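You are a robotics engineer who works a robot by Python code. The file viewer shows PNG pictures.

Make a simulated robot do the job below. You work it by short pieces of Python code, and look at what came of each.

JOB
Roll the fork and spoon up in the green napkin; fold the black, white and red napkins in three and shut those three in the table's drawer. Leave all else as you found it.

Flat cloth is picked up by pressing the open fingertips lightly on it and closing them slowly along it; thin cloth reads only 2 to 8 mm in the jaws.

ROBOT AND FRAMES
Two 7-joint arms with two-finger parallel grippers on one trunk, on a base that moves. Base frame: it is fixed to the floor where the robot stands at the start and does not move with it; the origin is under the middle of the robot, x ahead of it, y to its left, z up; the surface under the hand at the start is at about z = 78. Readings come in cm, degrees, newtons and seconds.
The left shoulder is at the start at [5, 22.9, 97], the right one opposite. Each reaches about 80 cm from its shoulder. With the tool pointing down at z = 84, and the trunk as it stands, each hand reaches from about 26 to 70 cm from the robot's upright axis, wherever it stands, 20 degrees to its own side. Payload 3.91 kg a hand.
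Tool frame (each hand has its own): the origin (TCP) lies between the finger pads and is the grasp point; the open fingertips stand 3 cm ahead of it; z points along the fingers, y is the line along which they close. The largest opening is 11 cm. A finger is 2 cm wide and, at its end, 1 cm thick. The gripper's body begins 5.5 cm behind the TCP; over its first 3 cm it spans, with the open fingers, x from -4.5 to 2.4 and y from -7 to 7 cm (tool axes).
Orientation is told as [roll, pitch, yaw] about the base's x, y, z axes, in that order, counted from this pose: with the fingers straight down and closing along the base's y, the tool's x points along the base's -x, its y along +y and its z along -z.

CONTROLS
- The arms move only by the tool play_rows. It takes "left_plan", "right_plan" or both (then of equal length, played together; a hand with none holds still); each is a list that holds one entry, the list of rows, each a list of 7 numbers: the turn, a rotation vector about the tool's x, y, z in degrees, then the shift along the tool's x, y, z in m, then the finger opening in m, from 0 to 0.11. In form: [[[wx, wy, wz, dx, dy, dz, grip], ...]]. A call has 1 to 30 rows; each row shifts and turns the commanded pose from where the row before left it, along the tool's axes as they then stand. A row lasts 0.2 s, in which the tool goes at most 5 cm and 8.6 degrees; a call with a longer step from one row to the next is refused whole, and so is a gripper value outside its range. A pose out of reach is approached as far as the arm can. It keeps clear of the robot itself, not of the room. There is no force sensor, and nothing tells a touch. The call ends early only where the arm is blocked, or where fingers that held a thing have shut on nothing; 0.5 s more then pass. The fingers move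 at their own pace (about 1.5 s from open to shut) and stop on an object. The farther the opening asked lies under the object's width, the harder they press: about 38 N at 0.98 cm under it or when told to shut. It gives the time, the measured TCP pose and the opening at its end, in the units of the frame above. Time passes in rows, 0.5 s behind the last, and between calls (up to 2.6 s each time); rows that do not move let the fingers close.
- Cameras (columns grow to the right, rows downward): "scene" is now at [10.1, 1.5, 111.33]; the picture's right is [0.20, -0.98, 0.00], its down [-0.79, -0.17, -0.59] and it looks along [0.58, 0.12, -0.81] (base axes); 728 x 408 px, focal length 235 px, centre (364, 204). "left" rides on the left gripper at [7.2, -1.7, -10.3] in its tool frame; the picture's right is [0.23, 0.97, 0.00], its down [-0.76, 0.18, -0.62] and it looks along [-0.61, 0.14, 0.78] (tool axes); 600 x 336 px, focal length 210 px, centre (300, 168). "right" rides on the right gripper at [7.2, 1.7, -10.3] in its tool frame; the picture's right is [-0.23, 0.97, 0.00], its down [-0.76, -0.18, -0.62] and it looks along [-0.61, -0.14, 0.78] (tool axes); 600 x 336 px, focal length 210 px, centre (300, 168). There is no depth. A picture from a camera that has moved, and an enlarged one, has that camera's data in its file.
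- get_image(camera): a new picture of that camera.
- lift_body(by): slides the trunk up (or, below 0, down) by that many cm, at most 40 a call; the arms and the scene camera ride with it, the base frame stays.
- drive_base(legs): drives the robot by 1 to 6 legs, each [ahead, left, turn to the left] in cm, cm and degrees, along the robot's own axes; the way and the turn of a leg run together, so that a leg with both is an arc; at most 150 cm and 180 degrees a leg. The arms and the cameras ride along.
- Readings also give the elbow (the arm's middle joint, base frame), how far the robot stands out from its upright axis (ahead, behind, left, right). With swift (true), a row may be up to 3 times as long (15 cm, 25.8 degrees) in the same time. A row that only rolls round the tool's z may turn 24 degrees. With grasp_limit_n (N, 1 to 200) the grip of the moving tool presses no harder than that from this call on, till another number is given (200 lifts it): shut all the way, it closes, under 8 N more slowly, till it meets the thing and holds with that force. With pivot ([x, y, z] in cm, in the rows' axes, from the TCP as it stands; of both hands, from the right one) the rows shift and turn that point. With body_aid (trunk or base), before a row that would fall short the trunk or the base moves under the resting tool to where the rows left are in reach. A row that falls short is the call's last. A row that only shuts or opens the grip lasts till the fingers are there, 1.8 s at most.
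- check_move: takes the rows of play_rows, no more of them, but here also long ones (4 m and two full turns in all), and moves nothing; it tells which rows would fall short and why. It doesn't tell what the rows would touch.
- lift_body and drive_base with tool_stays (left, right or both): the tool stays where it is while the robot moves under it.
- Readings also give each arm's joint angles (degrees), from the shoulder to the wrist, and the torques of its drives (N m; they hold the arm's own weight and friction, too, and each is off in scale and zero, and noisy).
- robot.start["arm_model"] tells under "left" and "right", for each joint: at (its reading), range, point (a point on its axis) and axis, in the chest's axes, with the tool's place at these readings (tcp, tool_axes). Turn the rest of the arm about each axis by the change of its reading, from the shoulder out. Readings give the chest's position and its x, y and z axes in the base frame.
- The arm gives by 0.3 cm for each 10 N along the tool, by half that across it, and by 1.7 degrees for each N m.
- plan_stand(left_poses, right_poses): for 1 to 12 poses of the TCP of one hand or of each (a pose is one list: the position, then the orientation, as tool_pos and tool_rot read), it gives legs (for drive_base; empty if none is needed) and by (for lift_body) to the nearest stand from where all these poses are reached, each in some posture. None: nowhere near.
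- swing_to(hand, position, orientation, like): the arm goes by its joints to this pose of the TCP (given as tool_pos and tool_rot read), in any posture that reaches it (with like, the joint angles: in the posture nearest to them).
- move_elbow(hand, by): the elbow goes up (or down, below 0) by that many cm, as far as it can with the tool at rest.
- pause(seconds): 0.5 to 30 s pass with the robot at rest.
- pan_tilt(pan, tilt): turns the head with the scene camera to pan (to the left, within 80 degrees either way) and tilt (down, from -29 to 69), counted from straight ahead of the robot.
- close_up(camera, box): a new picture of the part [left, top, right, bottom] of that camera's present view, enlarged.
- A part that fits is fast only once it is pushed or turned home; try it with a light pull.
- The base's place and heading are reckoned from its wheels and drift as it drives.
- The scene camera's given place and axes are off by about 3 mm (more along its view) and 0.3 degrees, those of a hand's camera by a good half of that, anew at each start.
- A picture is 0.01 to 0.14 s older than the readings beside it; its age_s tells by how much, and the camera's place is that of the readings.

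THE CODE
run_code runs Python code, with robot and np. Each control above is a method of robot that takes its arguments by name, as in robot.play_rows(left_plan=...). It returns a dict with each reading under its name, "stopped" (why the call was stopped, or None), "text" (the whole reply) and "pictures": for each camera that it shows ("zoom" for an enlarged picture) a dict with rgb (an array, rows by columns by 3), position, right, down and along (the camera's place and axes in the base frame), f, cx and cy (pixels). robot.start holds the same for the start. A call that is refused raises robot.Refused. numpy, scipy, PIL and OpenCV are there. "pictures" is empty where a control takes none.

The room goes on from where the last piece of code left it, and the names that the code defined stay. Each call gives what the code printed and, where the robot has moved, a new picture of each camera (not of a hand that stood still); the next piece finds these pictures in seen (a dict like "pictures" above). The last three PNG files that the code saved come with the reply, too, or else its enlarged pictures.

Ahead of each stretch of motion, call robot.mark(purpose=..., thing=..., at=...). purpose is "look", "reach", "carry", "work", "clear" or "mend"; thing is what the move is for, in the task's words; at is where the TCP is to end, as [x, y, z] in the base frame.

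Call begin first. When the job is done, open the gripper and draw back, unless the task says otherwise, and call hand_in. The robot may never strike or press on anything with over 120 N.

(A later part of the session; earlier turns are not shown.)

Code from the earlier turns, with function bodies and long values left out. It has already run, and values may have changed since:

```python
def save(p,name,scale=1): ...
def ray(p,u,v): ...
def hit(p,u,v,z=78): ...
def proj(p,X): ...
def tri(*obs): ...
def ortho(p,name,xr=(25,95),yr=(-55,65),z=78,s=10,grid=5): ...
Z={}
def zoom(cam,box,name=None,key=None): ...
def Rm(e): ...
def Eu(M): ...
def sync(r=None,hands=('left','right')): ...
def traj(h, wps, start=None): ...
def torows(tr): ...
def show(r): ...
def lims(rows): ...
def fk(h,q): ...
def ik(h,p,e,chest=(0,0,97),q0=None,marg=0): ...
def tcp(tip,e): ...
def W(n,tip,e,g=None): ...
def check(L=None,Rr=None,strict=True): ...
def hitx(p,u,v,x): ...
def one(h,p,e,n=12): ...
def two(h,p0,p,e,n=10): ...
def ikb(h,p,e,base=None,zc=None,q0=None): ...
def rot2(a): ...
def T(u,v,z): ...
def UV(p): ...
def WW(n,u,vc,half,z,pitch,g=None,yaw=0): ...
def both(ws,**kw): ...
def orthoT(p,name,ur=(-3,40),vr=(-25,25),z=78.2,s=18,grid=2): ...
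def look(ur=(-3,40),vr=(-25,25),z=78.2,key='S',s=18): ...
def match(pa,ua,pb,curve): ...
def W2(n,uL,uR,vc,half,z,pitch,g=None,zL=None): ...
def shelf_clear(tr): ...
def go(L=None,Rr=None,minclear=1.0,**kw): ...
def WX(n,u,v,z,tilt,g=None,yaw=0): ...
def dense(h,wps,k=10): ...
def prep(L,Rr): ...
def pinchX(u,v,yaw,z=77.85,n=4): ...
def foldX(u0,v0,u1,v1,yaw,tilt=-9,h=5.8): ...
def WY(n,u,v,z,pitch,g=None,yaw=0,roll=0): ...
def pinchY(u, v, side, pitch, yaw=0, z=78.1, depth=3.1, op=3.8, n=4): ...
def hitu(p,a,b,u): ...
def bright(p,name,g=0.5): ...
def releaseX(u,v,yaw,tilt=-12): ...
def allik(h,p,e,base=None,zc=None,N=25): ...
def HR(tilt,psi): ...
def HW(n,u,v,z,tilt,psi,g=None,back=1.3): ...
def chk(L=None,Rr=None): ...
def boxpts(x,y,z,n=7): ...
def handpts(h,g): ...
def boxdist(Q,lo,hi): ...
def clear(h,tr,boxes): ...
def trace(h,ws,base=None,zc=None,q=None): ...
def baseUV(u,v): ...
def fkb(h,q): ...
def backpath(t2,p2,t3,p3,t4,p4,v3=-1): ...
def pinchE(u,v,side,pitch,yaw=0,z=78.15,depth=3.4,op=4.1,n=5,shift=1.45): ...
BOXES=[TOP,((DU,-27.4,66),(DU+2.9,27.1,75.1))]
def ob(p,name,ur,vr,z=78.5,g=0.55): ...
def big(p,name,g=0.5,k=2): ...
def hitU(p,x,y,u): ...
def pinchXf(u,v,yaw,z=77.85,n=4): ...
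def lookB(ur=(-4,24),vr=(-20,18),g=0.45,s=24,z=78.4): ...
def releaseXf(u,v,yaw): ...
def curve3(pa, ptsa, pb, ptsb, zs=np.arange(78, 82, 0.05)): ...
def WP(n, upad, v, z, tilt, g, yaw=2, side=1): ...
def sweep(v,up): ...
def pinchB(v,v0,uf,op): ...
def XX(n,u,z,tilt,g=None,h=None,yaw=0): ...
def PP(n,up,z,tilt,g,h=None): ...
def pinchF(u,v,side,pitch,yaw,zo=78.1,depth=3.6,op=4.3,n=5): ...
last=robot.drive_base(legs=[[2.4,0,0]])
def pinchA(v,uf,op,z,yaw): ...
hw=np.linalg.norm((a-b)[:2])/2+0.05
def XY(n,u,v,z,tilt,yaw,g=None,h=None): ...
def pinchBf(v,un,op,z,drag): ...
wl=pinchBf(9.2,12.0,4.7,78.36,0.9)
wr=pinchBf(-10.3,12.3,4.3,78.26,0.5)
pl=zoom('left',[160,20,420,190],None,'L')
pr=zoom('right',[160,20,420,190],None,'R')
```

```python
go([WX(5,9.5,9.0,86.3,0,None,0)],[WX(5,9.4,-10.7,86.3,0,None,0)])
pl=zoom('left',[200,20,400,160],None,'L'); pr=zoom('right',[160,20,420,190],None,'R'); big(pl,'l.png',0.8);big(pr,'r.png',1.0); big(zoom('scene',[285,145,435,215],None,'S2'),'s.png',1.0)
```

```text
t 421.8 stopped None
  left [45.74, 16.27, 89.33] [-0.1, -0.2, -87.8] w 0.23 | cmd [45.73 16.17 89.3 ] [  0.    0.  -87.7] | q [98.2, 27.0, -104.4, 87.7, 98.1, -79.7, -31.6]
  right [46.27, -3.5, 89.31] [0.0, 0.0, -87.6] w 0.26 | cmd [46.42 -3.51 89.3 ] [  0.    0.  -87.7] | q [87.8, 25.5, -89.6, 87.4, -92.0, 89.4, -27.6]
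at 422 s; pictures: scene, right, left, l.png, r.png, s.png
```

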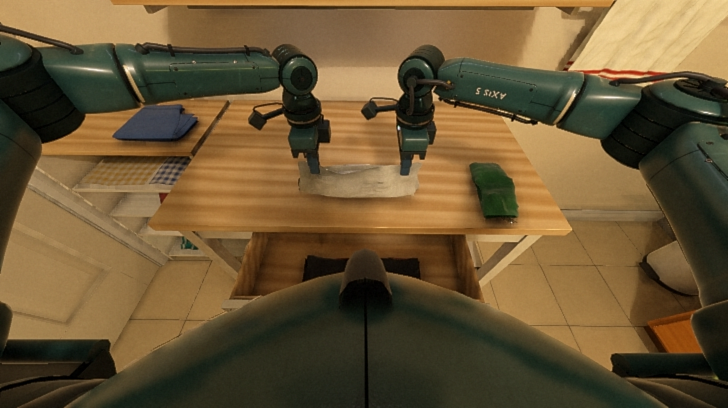

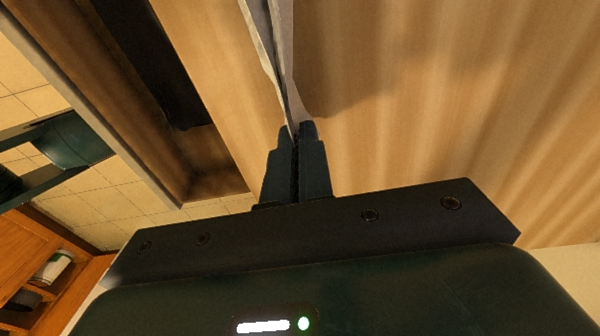

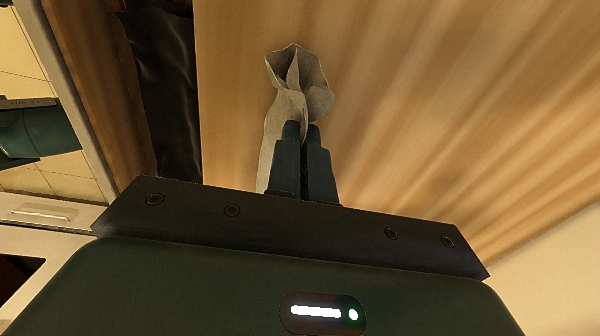

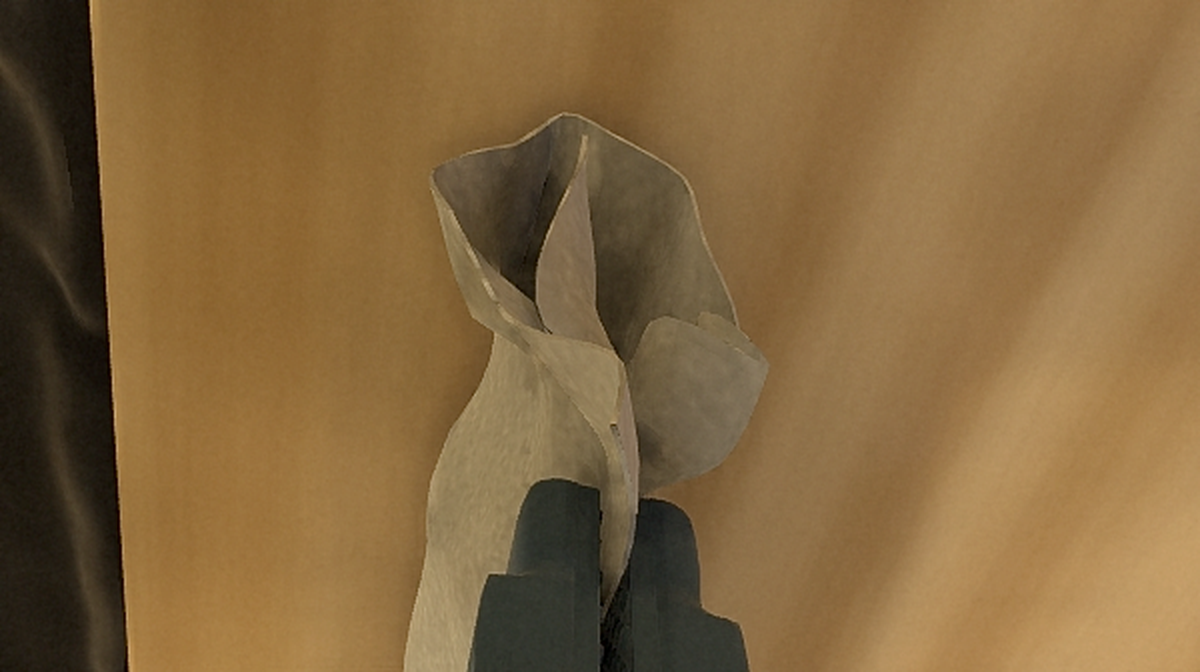

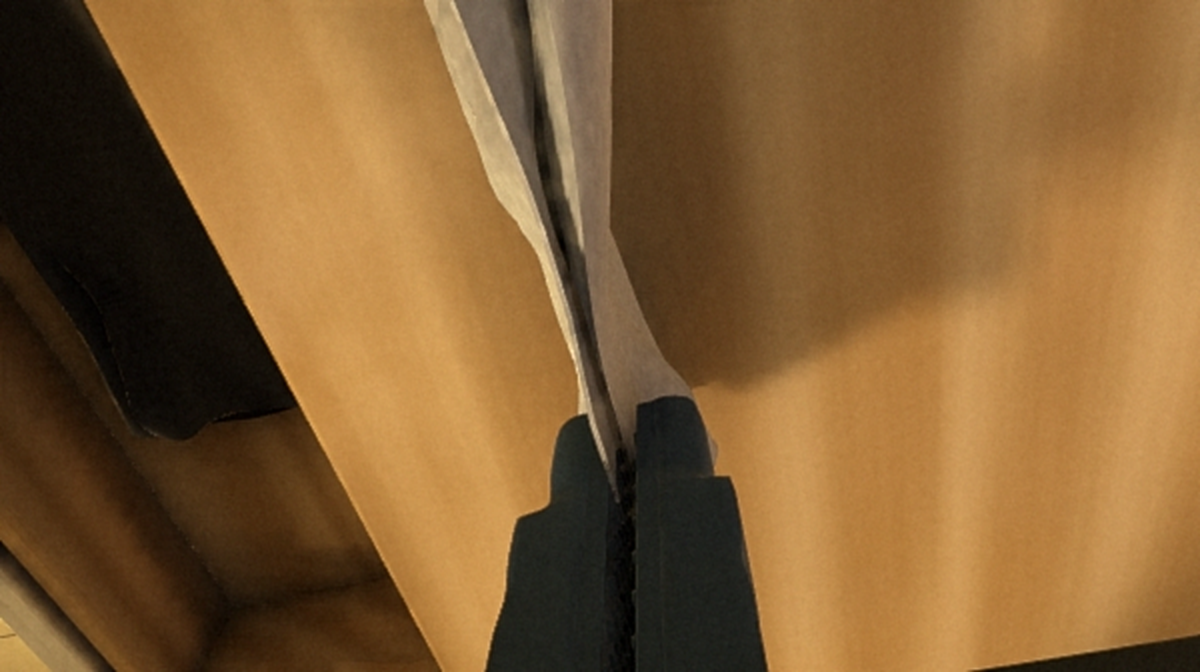

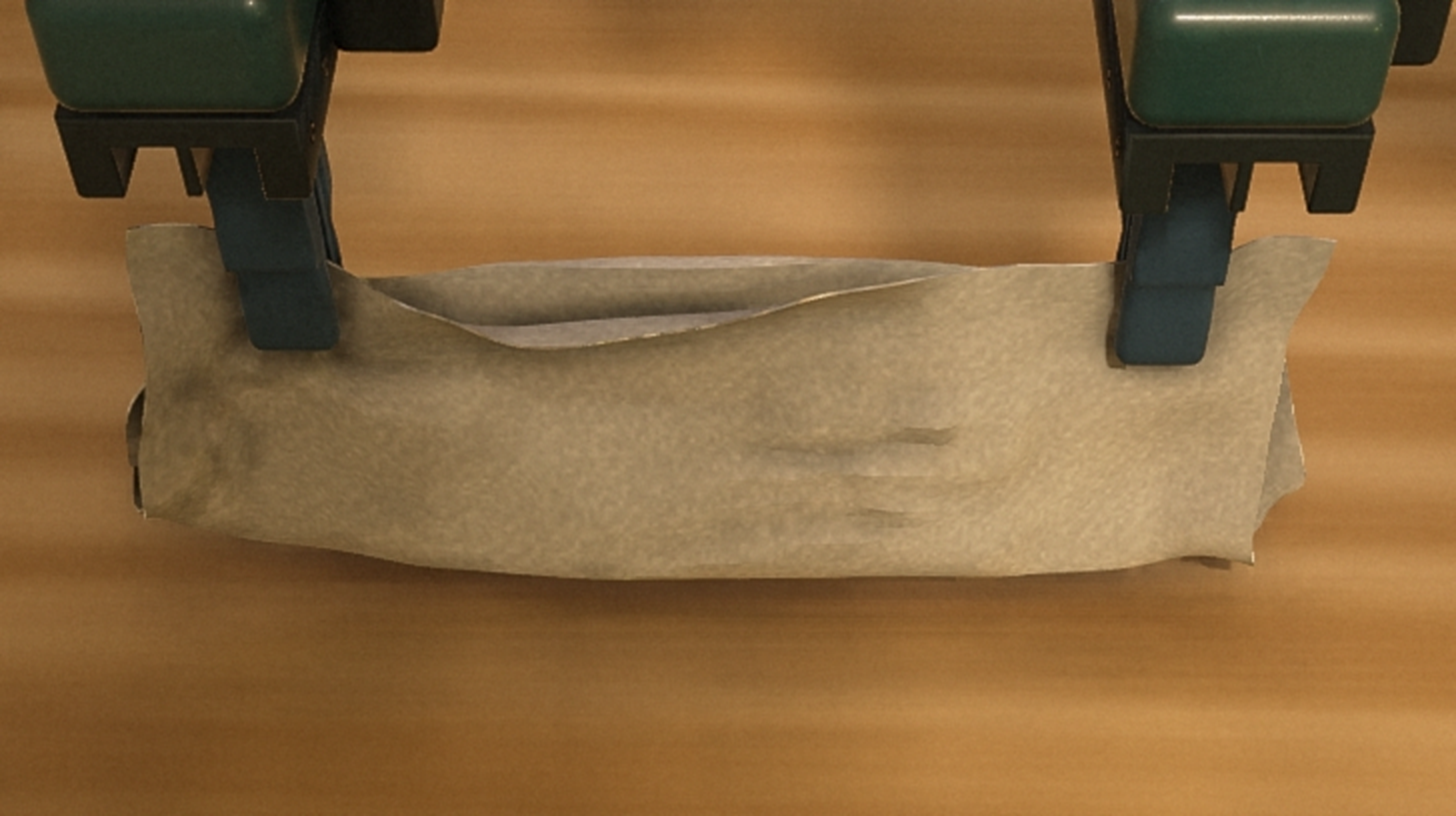

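```python
print(hitU(Z['S2'],350,289,9.0),hitU(Z['S2'],350,289,8.5))
hs=9.85; vc=-1.2
ws=[XX(5,-4,86.8,0),XX(3,-11.6,84.5,0),XX(5,-12.2,76.6,0),XX(3,-10.2,73.3,4),XX(4,-6.4,70.7,10)]
trs,_,_=prep([w[0] for w in ws],[w[1] for w in ws]); cc=[clear(h,trs[h],BOXES) for h in trs]; print(cc[0].T)
if min(c.min() for c in cc)>1.2:
    robot.mark(purpose='carry',thing='white napkin',at=list(ws[-1][0][1]))
    both(ws)
    pl=zoom('left',[160,20,420,190],None,'L'); pr=zoom('right',[160,20,420,190],None,'R'); big(pl,'l.png',0.8);big(pr,'r.png',0.8); big(zoom('scene',[290,220,440,295],None,'S2'),'s.png',0.8)
```

```text
[ 9.   0.  77.1] [ 8.5  0.  77.7]
[[ 8.2  8.4  8.6  8.7  8.7  9.1 10.  11.4 12.  11.5 11.  10.3  9.7  8.4  7.4  6.3  5.3  4.4  3.6  2.8  2.2]
 [26.3 23.9 21.6 19.5 17.4 15.6 13.4 11.3  9.8  8.5  6.9  5.2  3.7  2.6  2.5  2.4  3.   3.7  4.3  3.5  2.8]]
t 426.7 stopped None
  left [29.36, 15.22, 73.7] [10.2, 0.0, -87.7] w 0.23 | cmd [29.34 15.17 73.65] [ 10.    0.  -87.7] | q [84.3, 30.8, -121.4, 121.8, 54.9, -66.1, 12.1]
  right [30.06, -4.51, 73.6] [10.1, -0.2, -87.5] w 0.26 | cmd [30.13 -4.52 73.65] [ 10.    0.  -87.7] | q [72.3, 32.3, -108.4, 120.8, -128.4, 76.2, 7.6]
at 427 s; pictures: scene, right, left, l.png, r.png, s.png
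```

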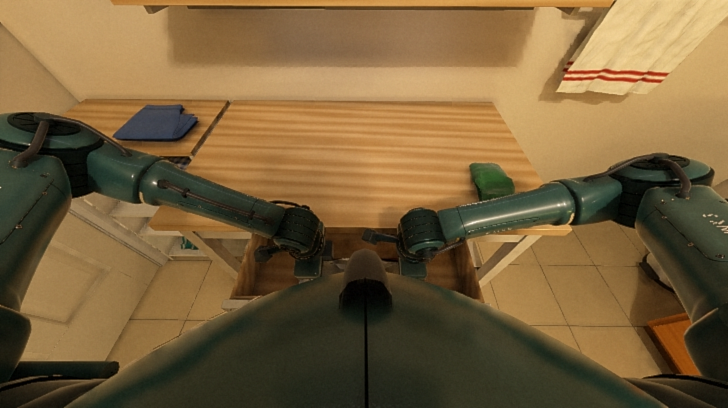

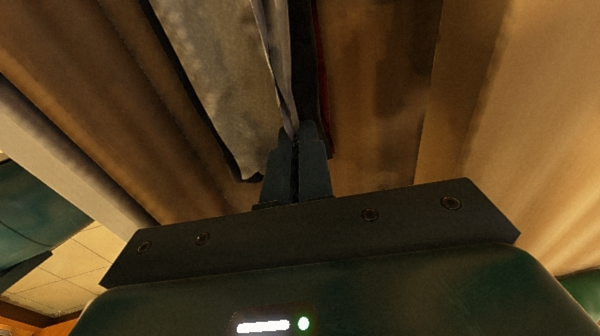

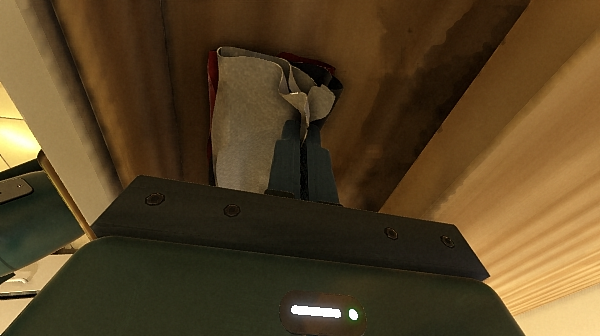

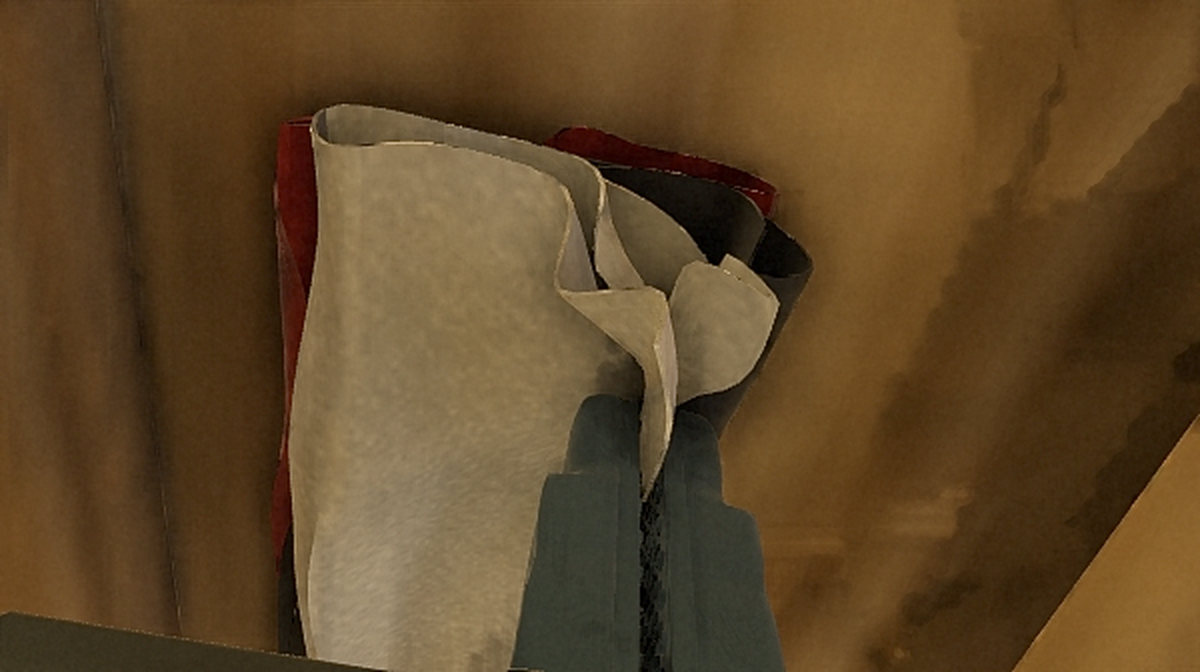

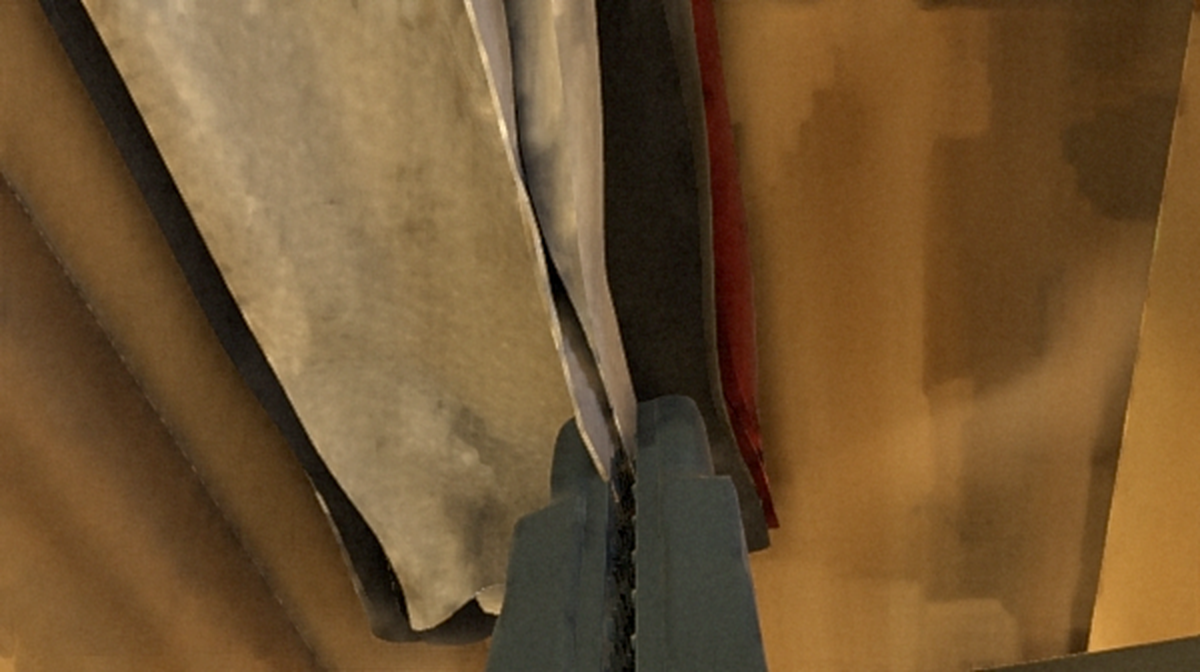

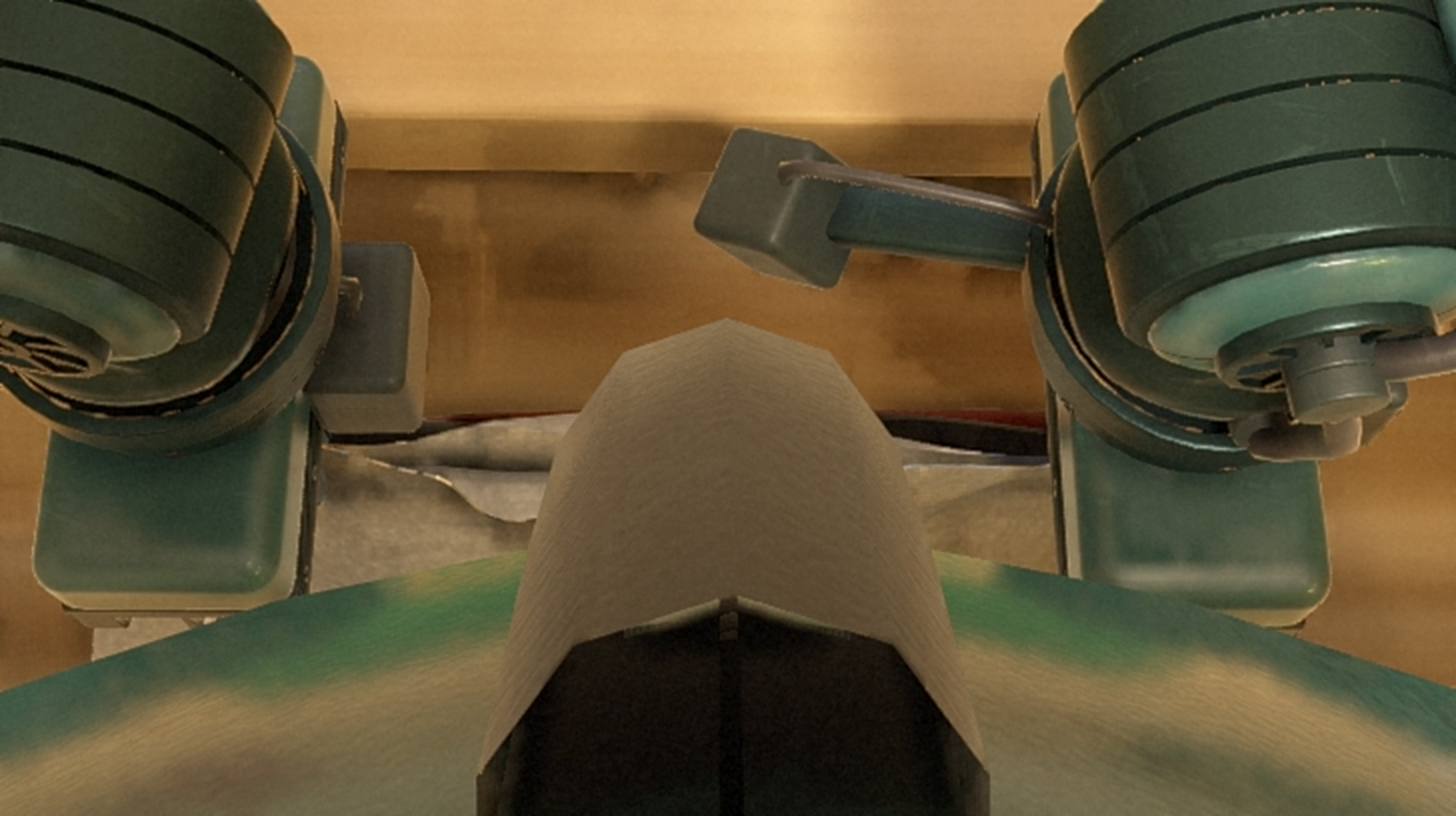

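```python
def PN(n,un,z,tilt,g): return WP(n,un,vc+hs,z,tilt,g,0,-1),WP(n,un,vc-hs,z,tilt,g,0,-1)
ws=[PN(4,-6.5,70.2,13,3.0),PN(3,-4.9,70.5,18,2.2),PN(4,-7.5,74.8,10,2.2)]
trs,_,_=prep([w[0] for w in ws],[w[1] for w in ws]); cc=[clear(h,trs[h],BOXES) for h in trs]; print(cc[0].T)
if min(c.min() for c in cc)>0.6:
    robot.mark(purpose='clear',thing='white napkin',at=list(ws[-1][0][1]))
    both(ws)
    pl=zoom('left',[160,20,420,190],None,'L'); pr=zoom('right',[160,20,420,190],None,'R'); big(pl,'l.png',0.8);big(pr,'r.png',0.8); big(zoom('scene',[290,220,440,295],None,'S2'),'s.png',0.8)
```

```text
[[2.2 2.1 2.1 2.1 2.2 2.2 2.  1.8 1.6 1.6 2.3 3.2]
 [2.8 2.7 2.7 2.6 2.6 2.6 2.7 2.7 3.  3.7 5.1 5.6]]
t 429.5 stopped None
  left [29.29, 15.21, 77.92] [10.1, 0.0, -87.6] w 2.15 | cmd [29.32 15.16 77.95] [ 10.    0.  -87.7] | q [89.8, 32.5, -118.7, 126.4, 61.0, -68.9, 11.2]
  right [29.95, -4.52, 77.92] [10.2, 0.0, -87.7] w 2.15 | cmd [30.11 -4.52 77.95] [ 10.    0.  -87.7] | q [76.1, 33.7, -104.4, 125.6, -122.9, 80.6, 7.8]
at 429 s; pictures: scene, right, left, l.png, r.png, s.png
```

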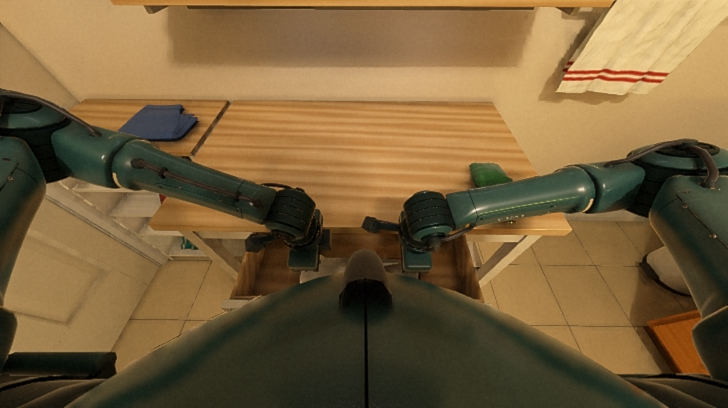

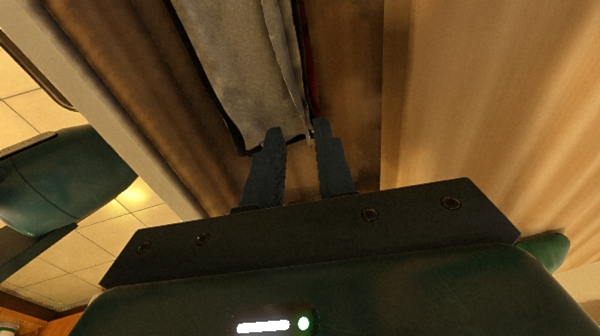

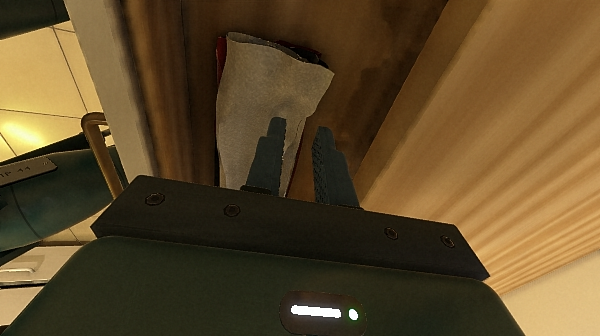

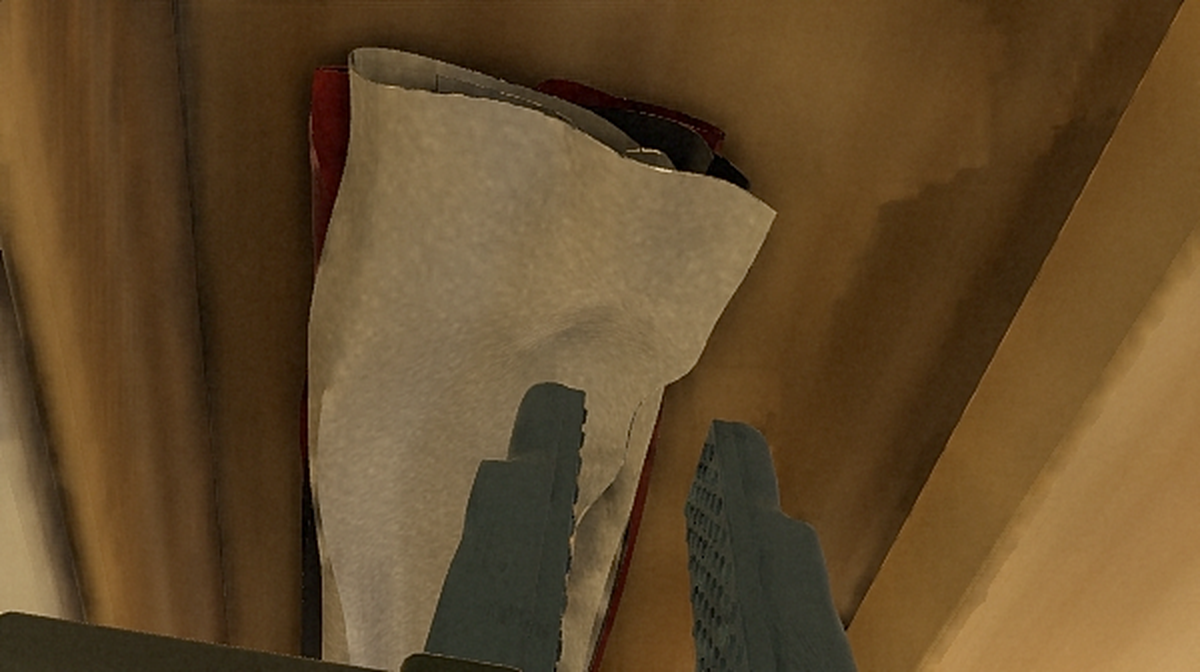

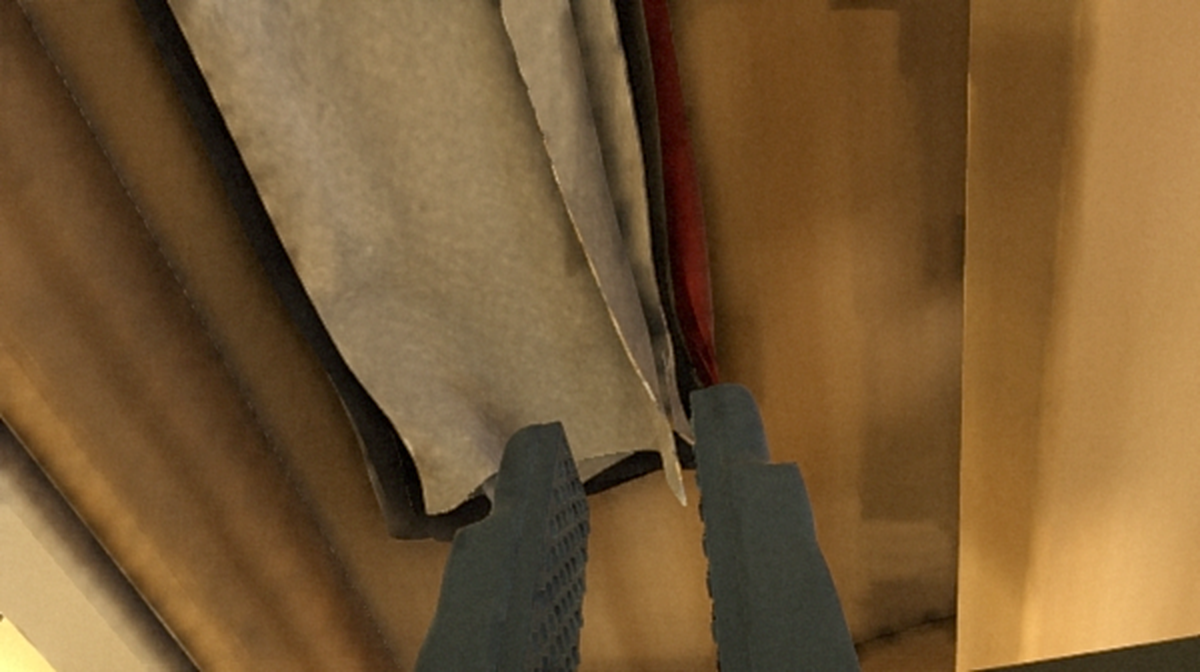

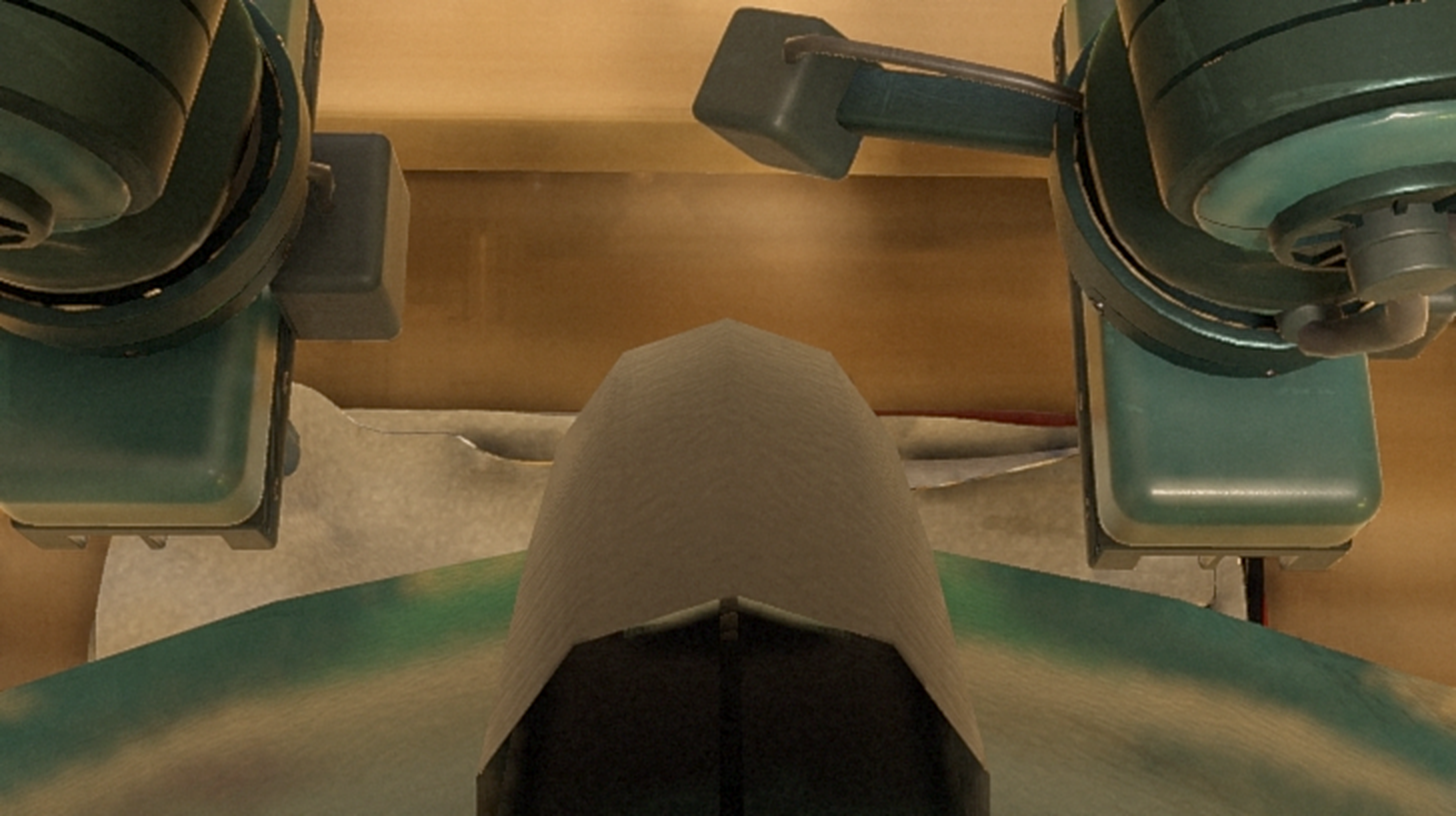

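```python
R_=Z['R'];S2=Z['S2']
print(curve3(S2,[(915,488),(960,480),(1020,468),(1075,452)],R_,[(500,0),(520,75),(560,190),(620,340),(660,410),(683,500)],np.arange(68,75,0.05)))
print(curve3(S2,[(890,417),(960,420),(1060,428)],R_,[(612,0),(640,150),(655,290),(680,400)],np.arange(67,75,0.05)))
big(zoom('right',[150,0,380,150],None,'R2'),'r.png',0.8)
for z in (69.5,70.5,71.5): print(z,UV(hit(S2,520/2,462/2,z)),UV(hit(S2,915/2,488/2,z)),UV(hit(R_,500/2,0,z)),UV(hit(R_,560/2,190/2,z)),UV(hit(R_,683/2,500/2,z)))
```

```text
[[ -6.6  -6.9  69.8   0.1]
 [ -6.5  -8.   70.1   0.2]
 [ -6.3  -9.5  70.4   0.2]
 [ -6.1 -10.8  71.    0. ]]
[[ -4.8  -6.3  70.    0.1]
 [ -4.9  -8.1  70.2   0. ]
 [ -5.1 -10.6  70.2   0.2]]
69.5 [-5.8  3.2 69.5] [-6.4 -6.9 69.5] [-6.7 -4.2 69.5] [-6.5 -7.6 69.5] [ -5.5 -15.9  69.5]
70.5 [-6.3  3.1 70.5] [-6.9 -6.8 70.5] [-6.7 -4.2 70.5] [-6.6 -7.4 70.5] [ -5.6 -15.2  70.5]
71.5 [-6.7  3.  71.5] [-7.3 -6.7 71.5] [-6.7 -4.2 71.5] [-6.6 -7.2 71.5] [ -5.7 -14.6  71.5]
at 429 s; pictures: r.png
```

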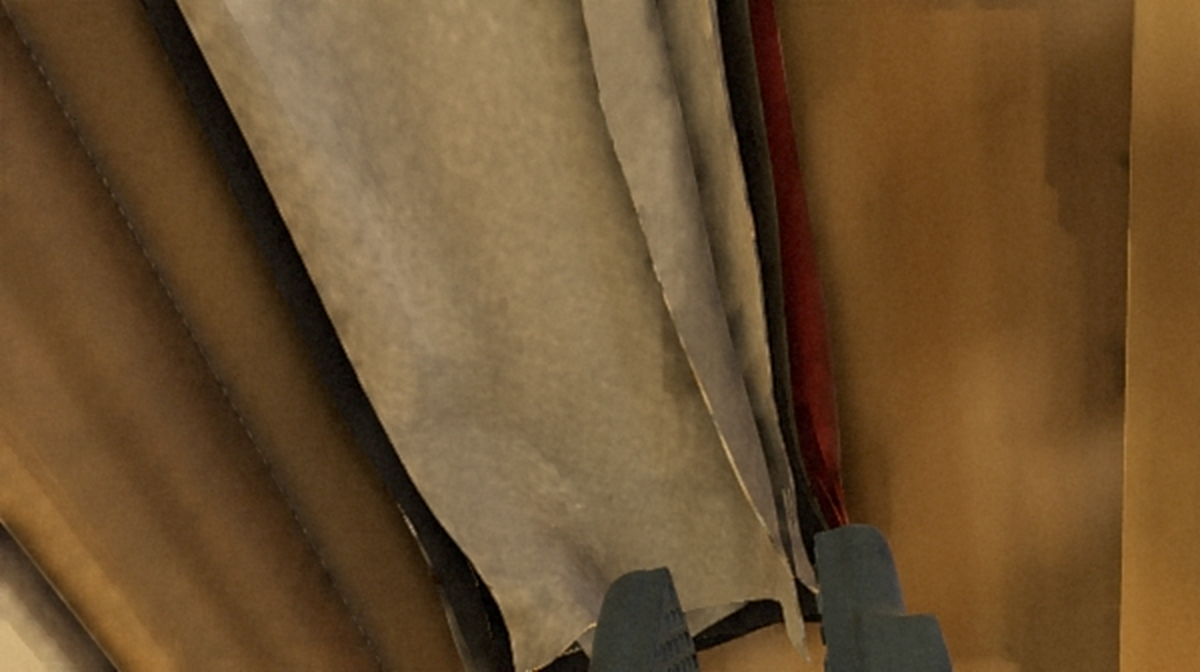

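```python
v_=-6.5; un=-8.9
def PR(n,un,z,tilt,g): return WP(n,un,v_,z,tilt,g,0,-1)
wr=[WP(3,un-0.3,-9.0,73.6,13,0.6,0,-1),PR(3,un-0.2,71.5,14,0.3),PR(3,un,68.7,15,0.3),PR(1,un,68.7,15,0.3),PR(4,un,68.7,15,2.6),PR(4,un,68.7,15,5.0)]
wl=[WX(6,-8.5,12.5,83.5,14,1.0,0)]
trs,_,_=prep(wl,wr); cc=[clear(h,trs[h],BOXES) for h in trs]; print(cc[1].T)
if min(c.min() for c in cc)>0.9:
    robot.mark(purpose='work',thing='white napkin',at=list(wr[-1][1]))
    go(wl,wr)
    pr=zoom('right',[120,0,460,200],None,'R'); big(pr,'r.png',0.8); big(zoom('left',[160,0,460,190],None,'L'),'l.png',0.8); big(zoom('scene',[290,220,440,295],None,'S2'),'s.png',0.8)
```

```text
[[3.2 4.7 5.9 6.5 6.  5.5 5.  4.4 3.9 3.8 3.8 3.6 3.4 3.  2.8 2.5 2.3 2.1 1.9]
 [5.6 4.6 3.9 3.7 3.7 3.5 3.  1.8 0.6 0.  0.  0.1 0.1 0.2 0.3 0.4 0.5 0.6 0.6]]
at 429 s; pictures: none, as the robot has not moved
```

```python
wr=[WP(3,un-0.3,-9.0,73.6,9,0.6,0,-1),PR(3,un-0.2,71.5,7,0.3),PR(3,un,68.9,7,0.3),PR(1,un,68.9,7,0.3),PR(4,un,68.9,9.5,2.6),PR(4,un,68.9,11.5,4.9)]
trs,_,_=prep(wl,wr); cc=[clear(h,trs[h],BOXES) for h in trs]; print(cc[1].T)
if min(c.min() for c in cc)>0.9:
    robot.mark(purpose='work',thing='white napkin',at=list(wr[-1][1]))
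    go(wl,wr)
    pr=zoom('right',[120,0,460,200],None,'R'); big(pr,'r.png',0.8); big(zoom('left',[160,0,460,190],None,'L'),'l.png',0.8); big(zoom('scene',[290,220,440,295],None,'S2'),'s.png',0.8)
```

```text
[[3.2 4.7 5.8 5.8 5.1 4.4 3.7 3.  2.5 2.3 2.3 2.3 2.1 1.9 1.7 1.6 1.5 1.4 1.3]
 [5.6 4.7 4.  3.8 3.9 3.9 3.8 3.  1.9 1.4 1.4 1.4 1.3 1.3 1.2 1.2 1.2 1.2 1.2]]
t 433.3 stopped None
  left [26.86, 18.99, 86.39] [14.0, -0.2, -87.8] w 1.01 | cmd [26.88 18.92 86.41] [ 14.    0.  -87.7] | q [102.0, 44.1, -115.5, 141.5, 67.5, -74.5, 10.2]
  right [29.66, 0.05, 72.3] [11.5, 0.0, -87.8] w 4.93 | cmd [29.77  0.02 72.33] [ 11.5   0.  -87.7] | q [69.5, 23.1, -108.0, 115.2, -130.5, 78.1, 12.0]
at 433 s; pictures: scene, right, left, r.png, l.png, s.png
```

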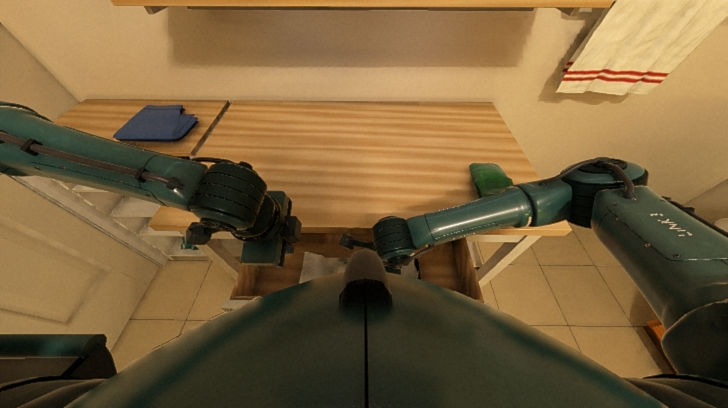

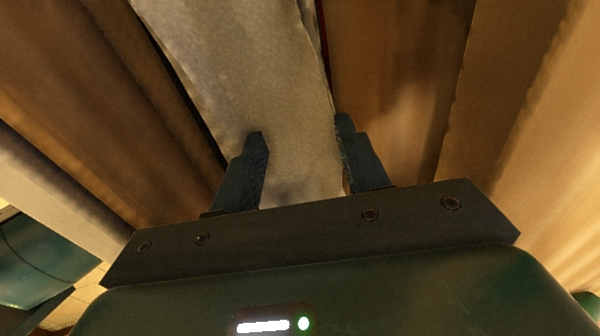

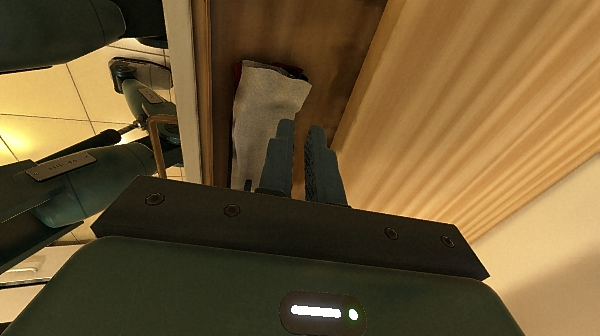

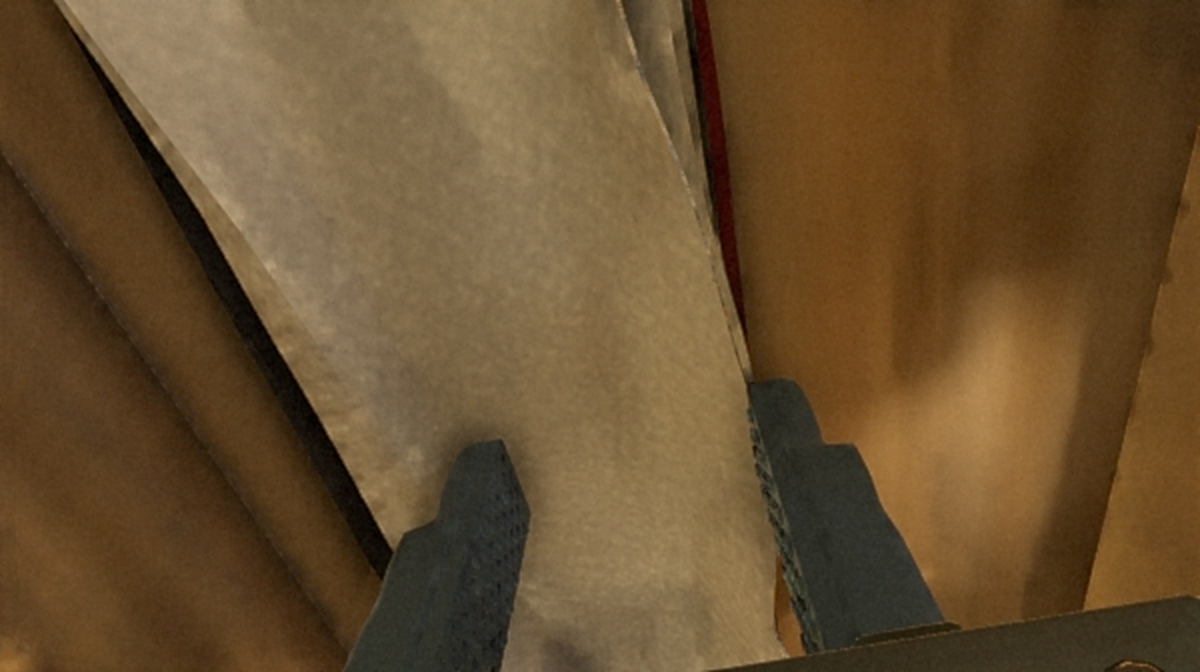

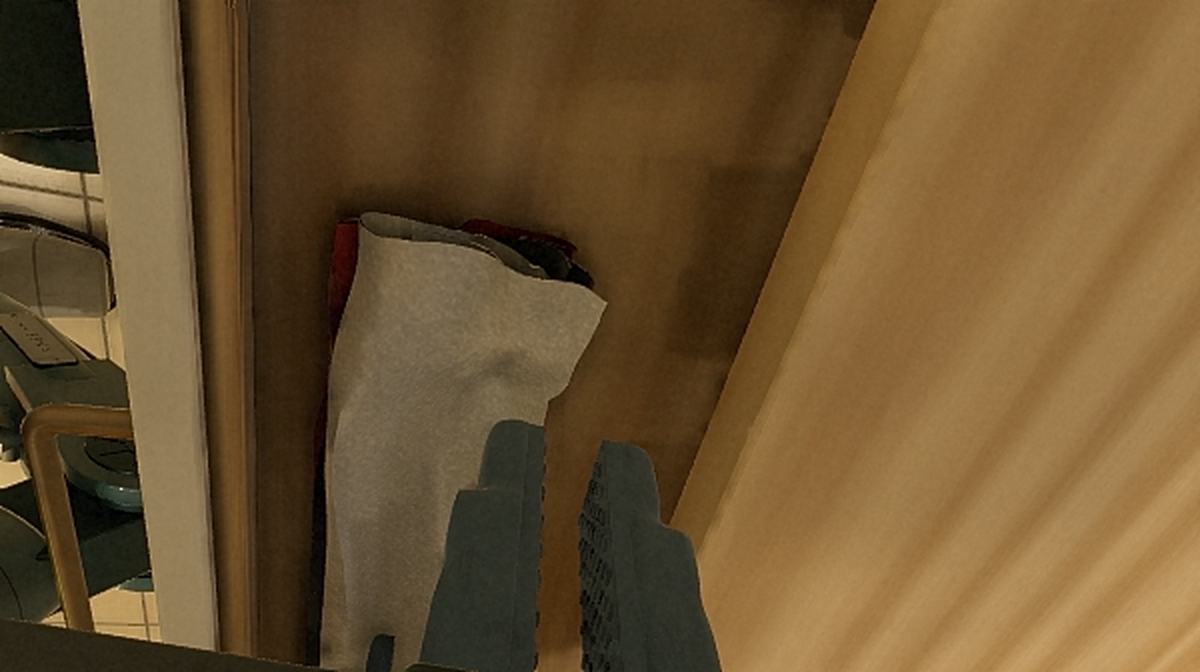

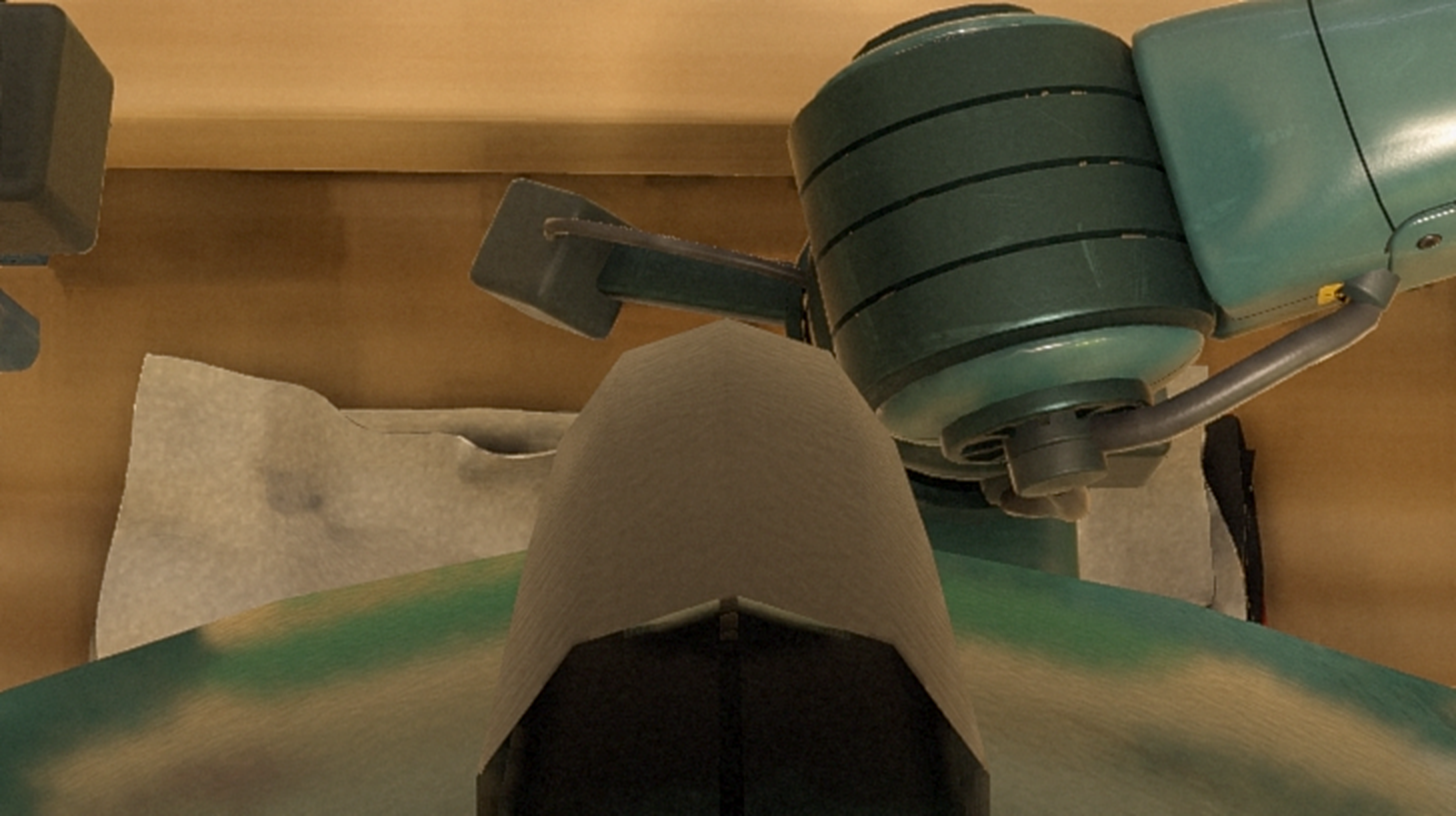

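```python
wr=[WX(3,-7.0,-6.8,72.8,11,4.9,0),WX(7,-7.0,-17,84.0,6,5.5,0)]
trs,_,_=prep(None,wr); print(clear('right',trs['right'],BOXES).T)
robot.mark(purpose='clear',thing='white napkin',at=list(wr[-1][1]))
go(None,wr)
pr=zoom('right',[200,0,420,130],None,'R'); big(pr,'r.png',0.8)
robot.mark(purpose='reach',thing="table's drawer",at=list(T(-24.5,1,71)))
last=robot.drive_base(legs=[[-15,0,0]]); sync(); show(last); print(UV(last['chest position']))
big(zoom('scene',[290,190,440,260],None,'S2'),'s.png',0.8)
```

```text
[[1.3 2.3 2.6 2.5 2.5 2.5 3.  3.2 4.1 5.3 6.9]
 [1.2 2.3 3.1 3.6 3.5 3.8 4.6 5.5 6.6 8.  9.7]]
t 435.9 stopped None
  left [26.85, 19.0, 86.38] [14.0, -0.2, -87.8] w 1.01 | cmd [26.88 18.92 86.41] [ 14.    0.  -87.7] | q [102.1, 44.1, -115.5, 141.5, 67.6, -74.5, 10.2]
  right [29.78, -10.5, 86.96] [6.1, -0.1, -87.4] w 5.54 | cmd [ 29.97 -10.48  86.98] [  6.    0.  -87.7] | q [86.5, 48.5, -95.8, 134.4, -103.7, 85.4, -2.9]
t 437.5 stopped None
  left [11.95, 18.28, 86.4] [14.0, -0.2, -87.7] w 1.01 | cmd [11.95 18.28 86.4 ] [ 14.   -0.2 -87.7] | q [102.1, 44.1, -115.5, 141.5, 67.5, -74.5, 10.2]
  right [14.96, -11.16, 86.92] [6.2, -0.2, -87.4] w 5.54 | cmd [ 14.96 -11.16  86.92] [  6.2  -0.2 -87.4] | q [86.2, 48.3, -95.7, 134.3, -103.9, 85.6, -2.8]
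[-55.4  -2.4 110. ]
at 437 s; pictures: scene, right, left, r.png, s.png
```

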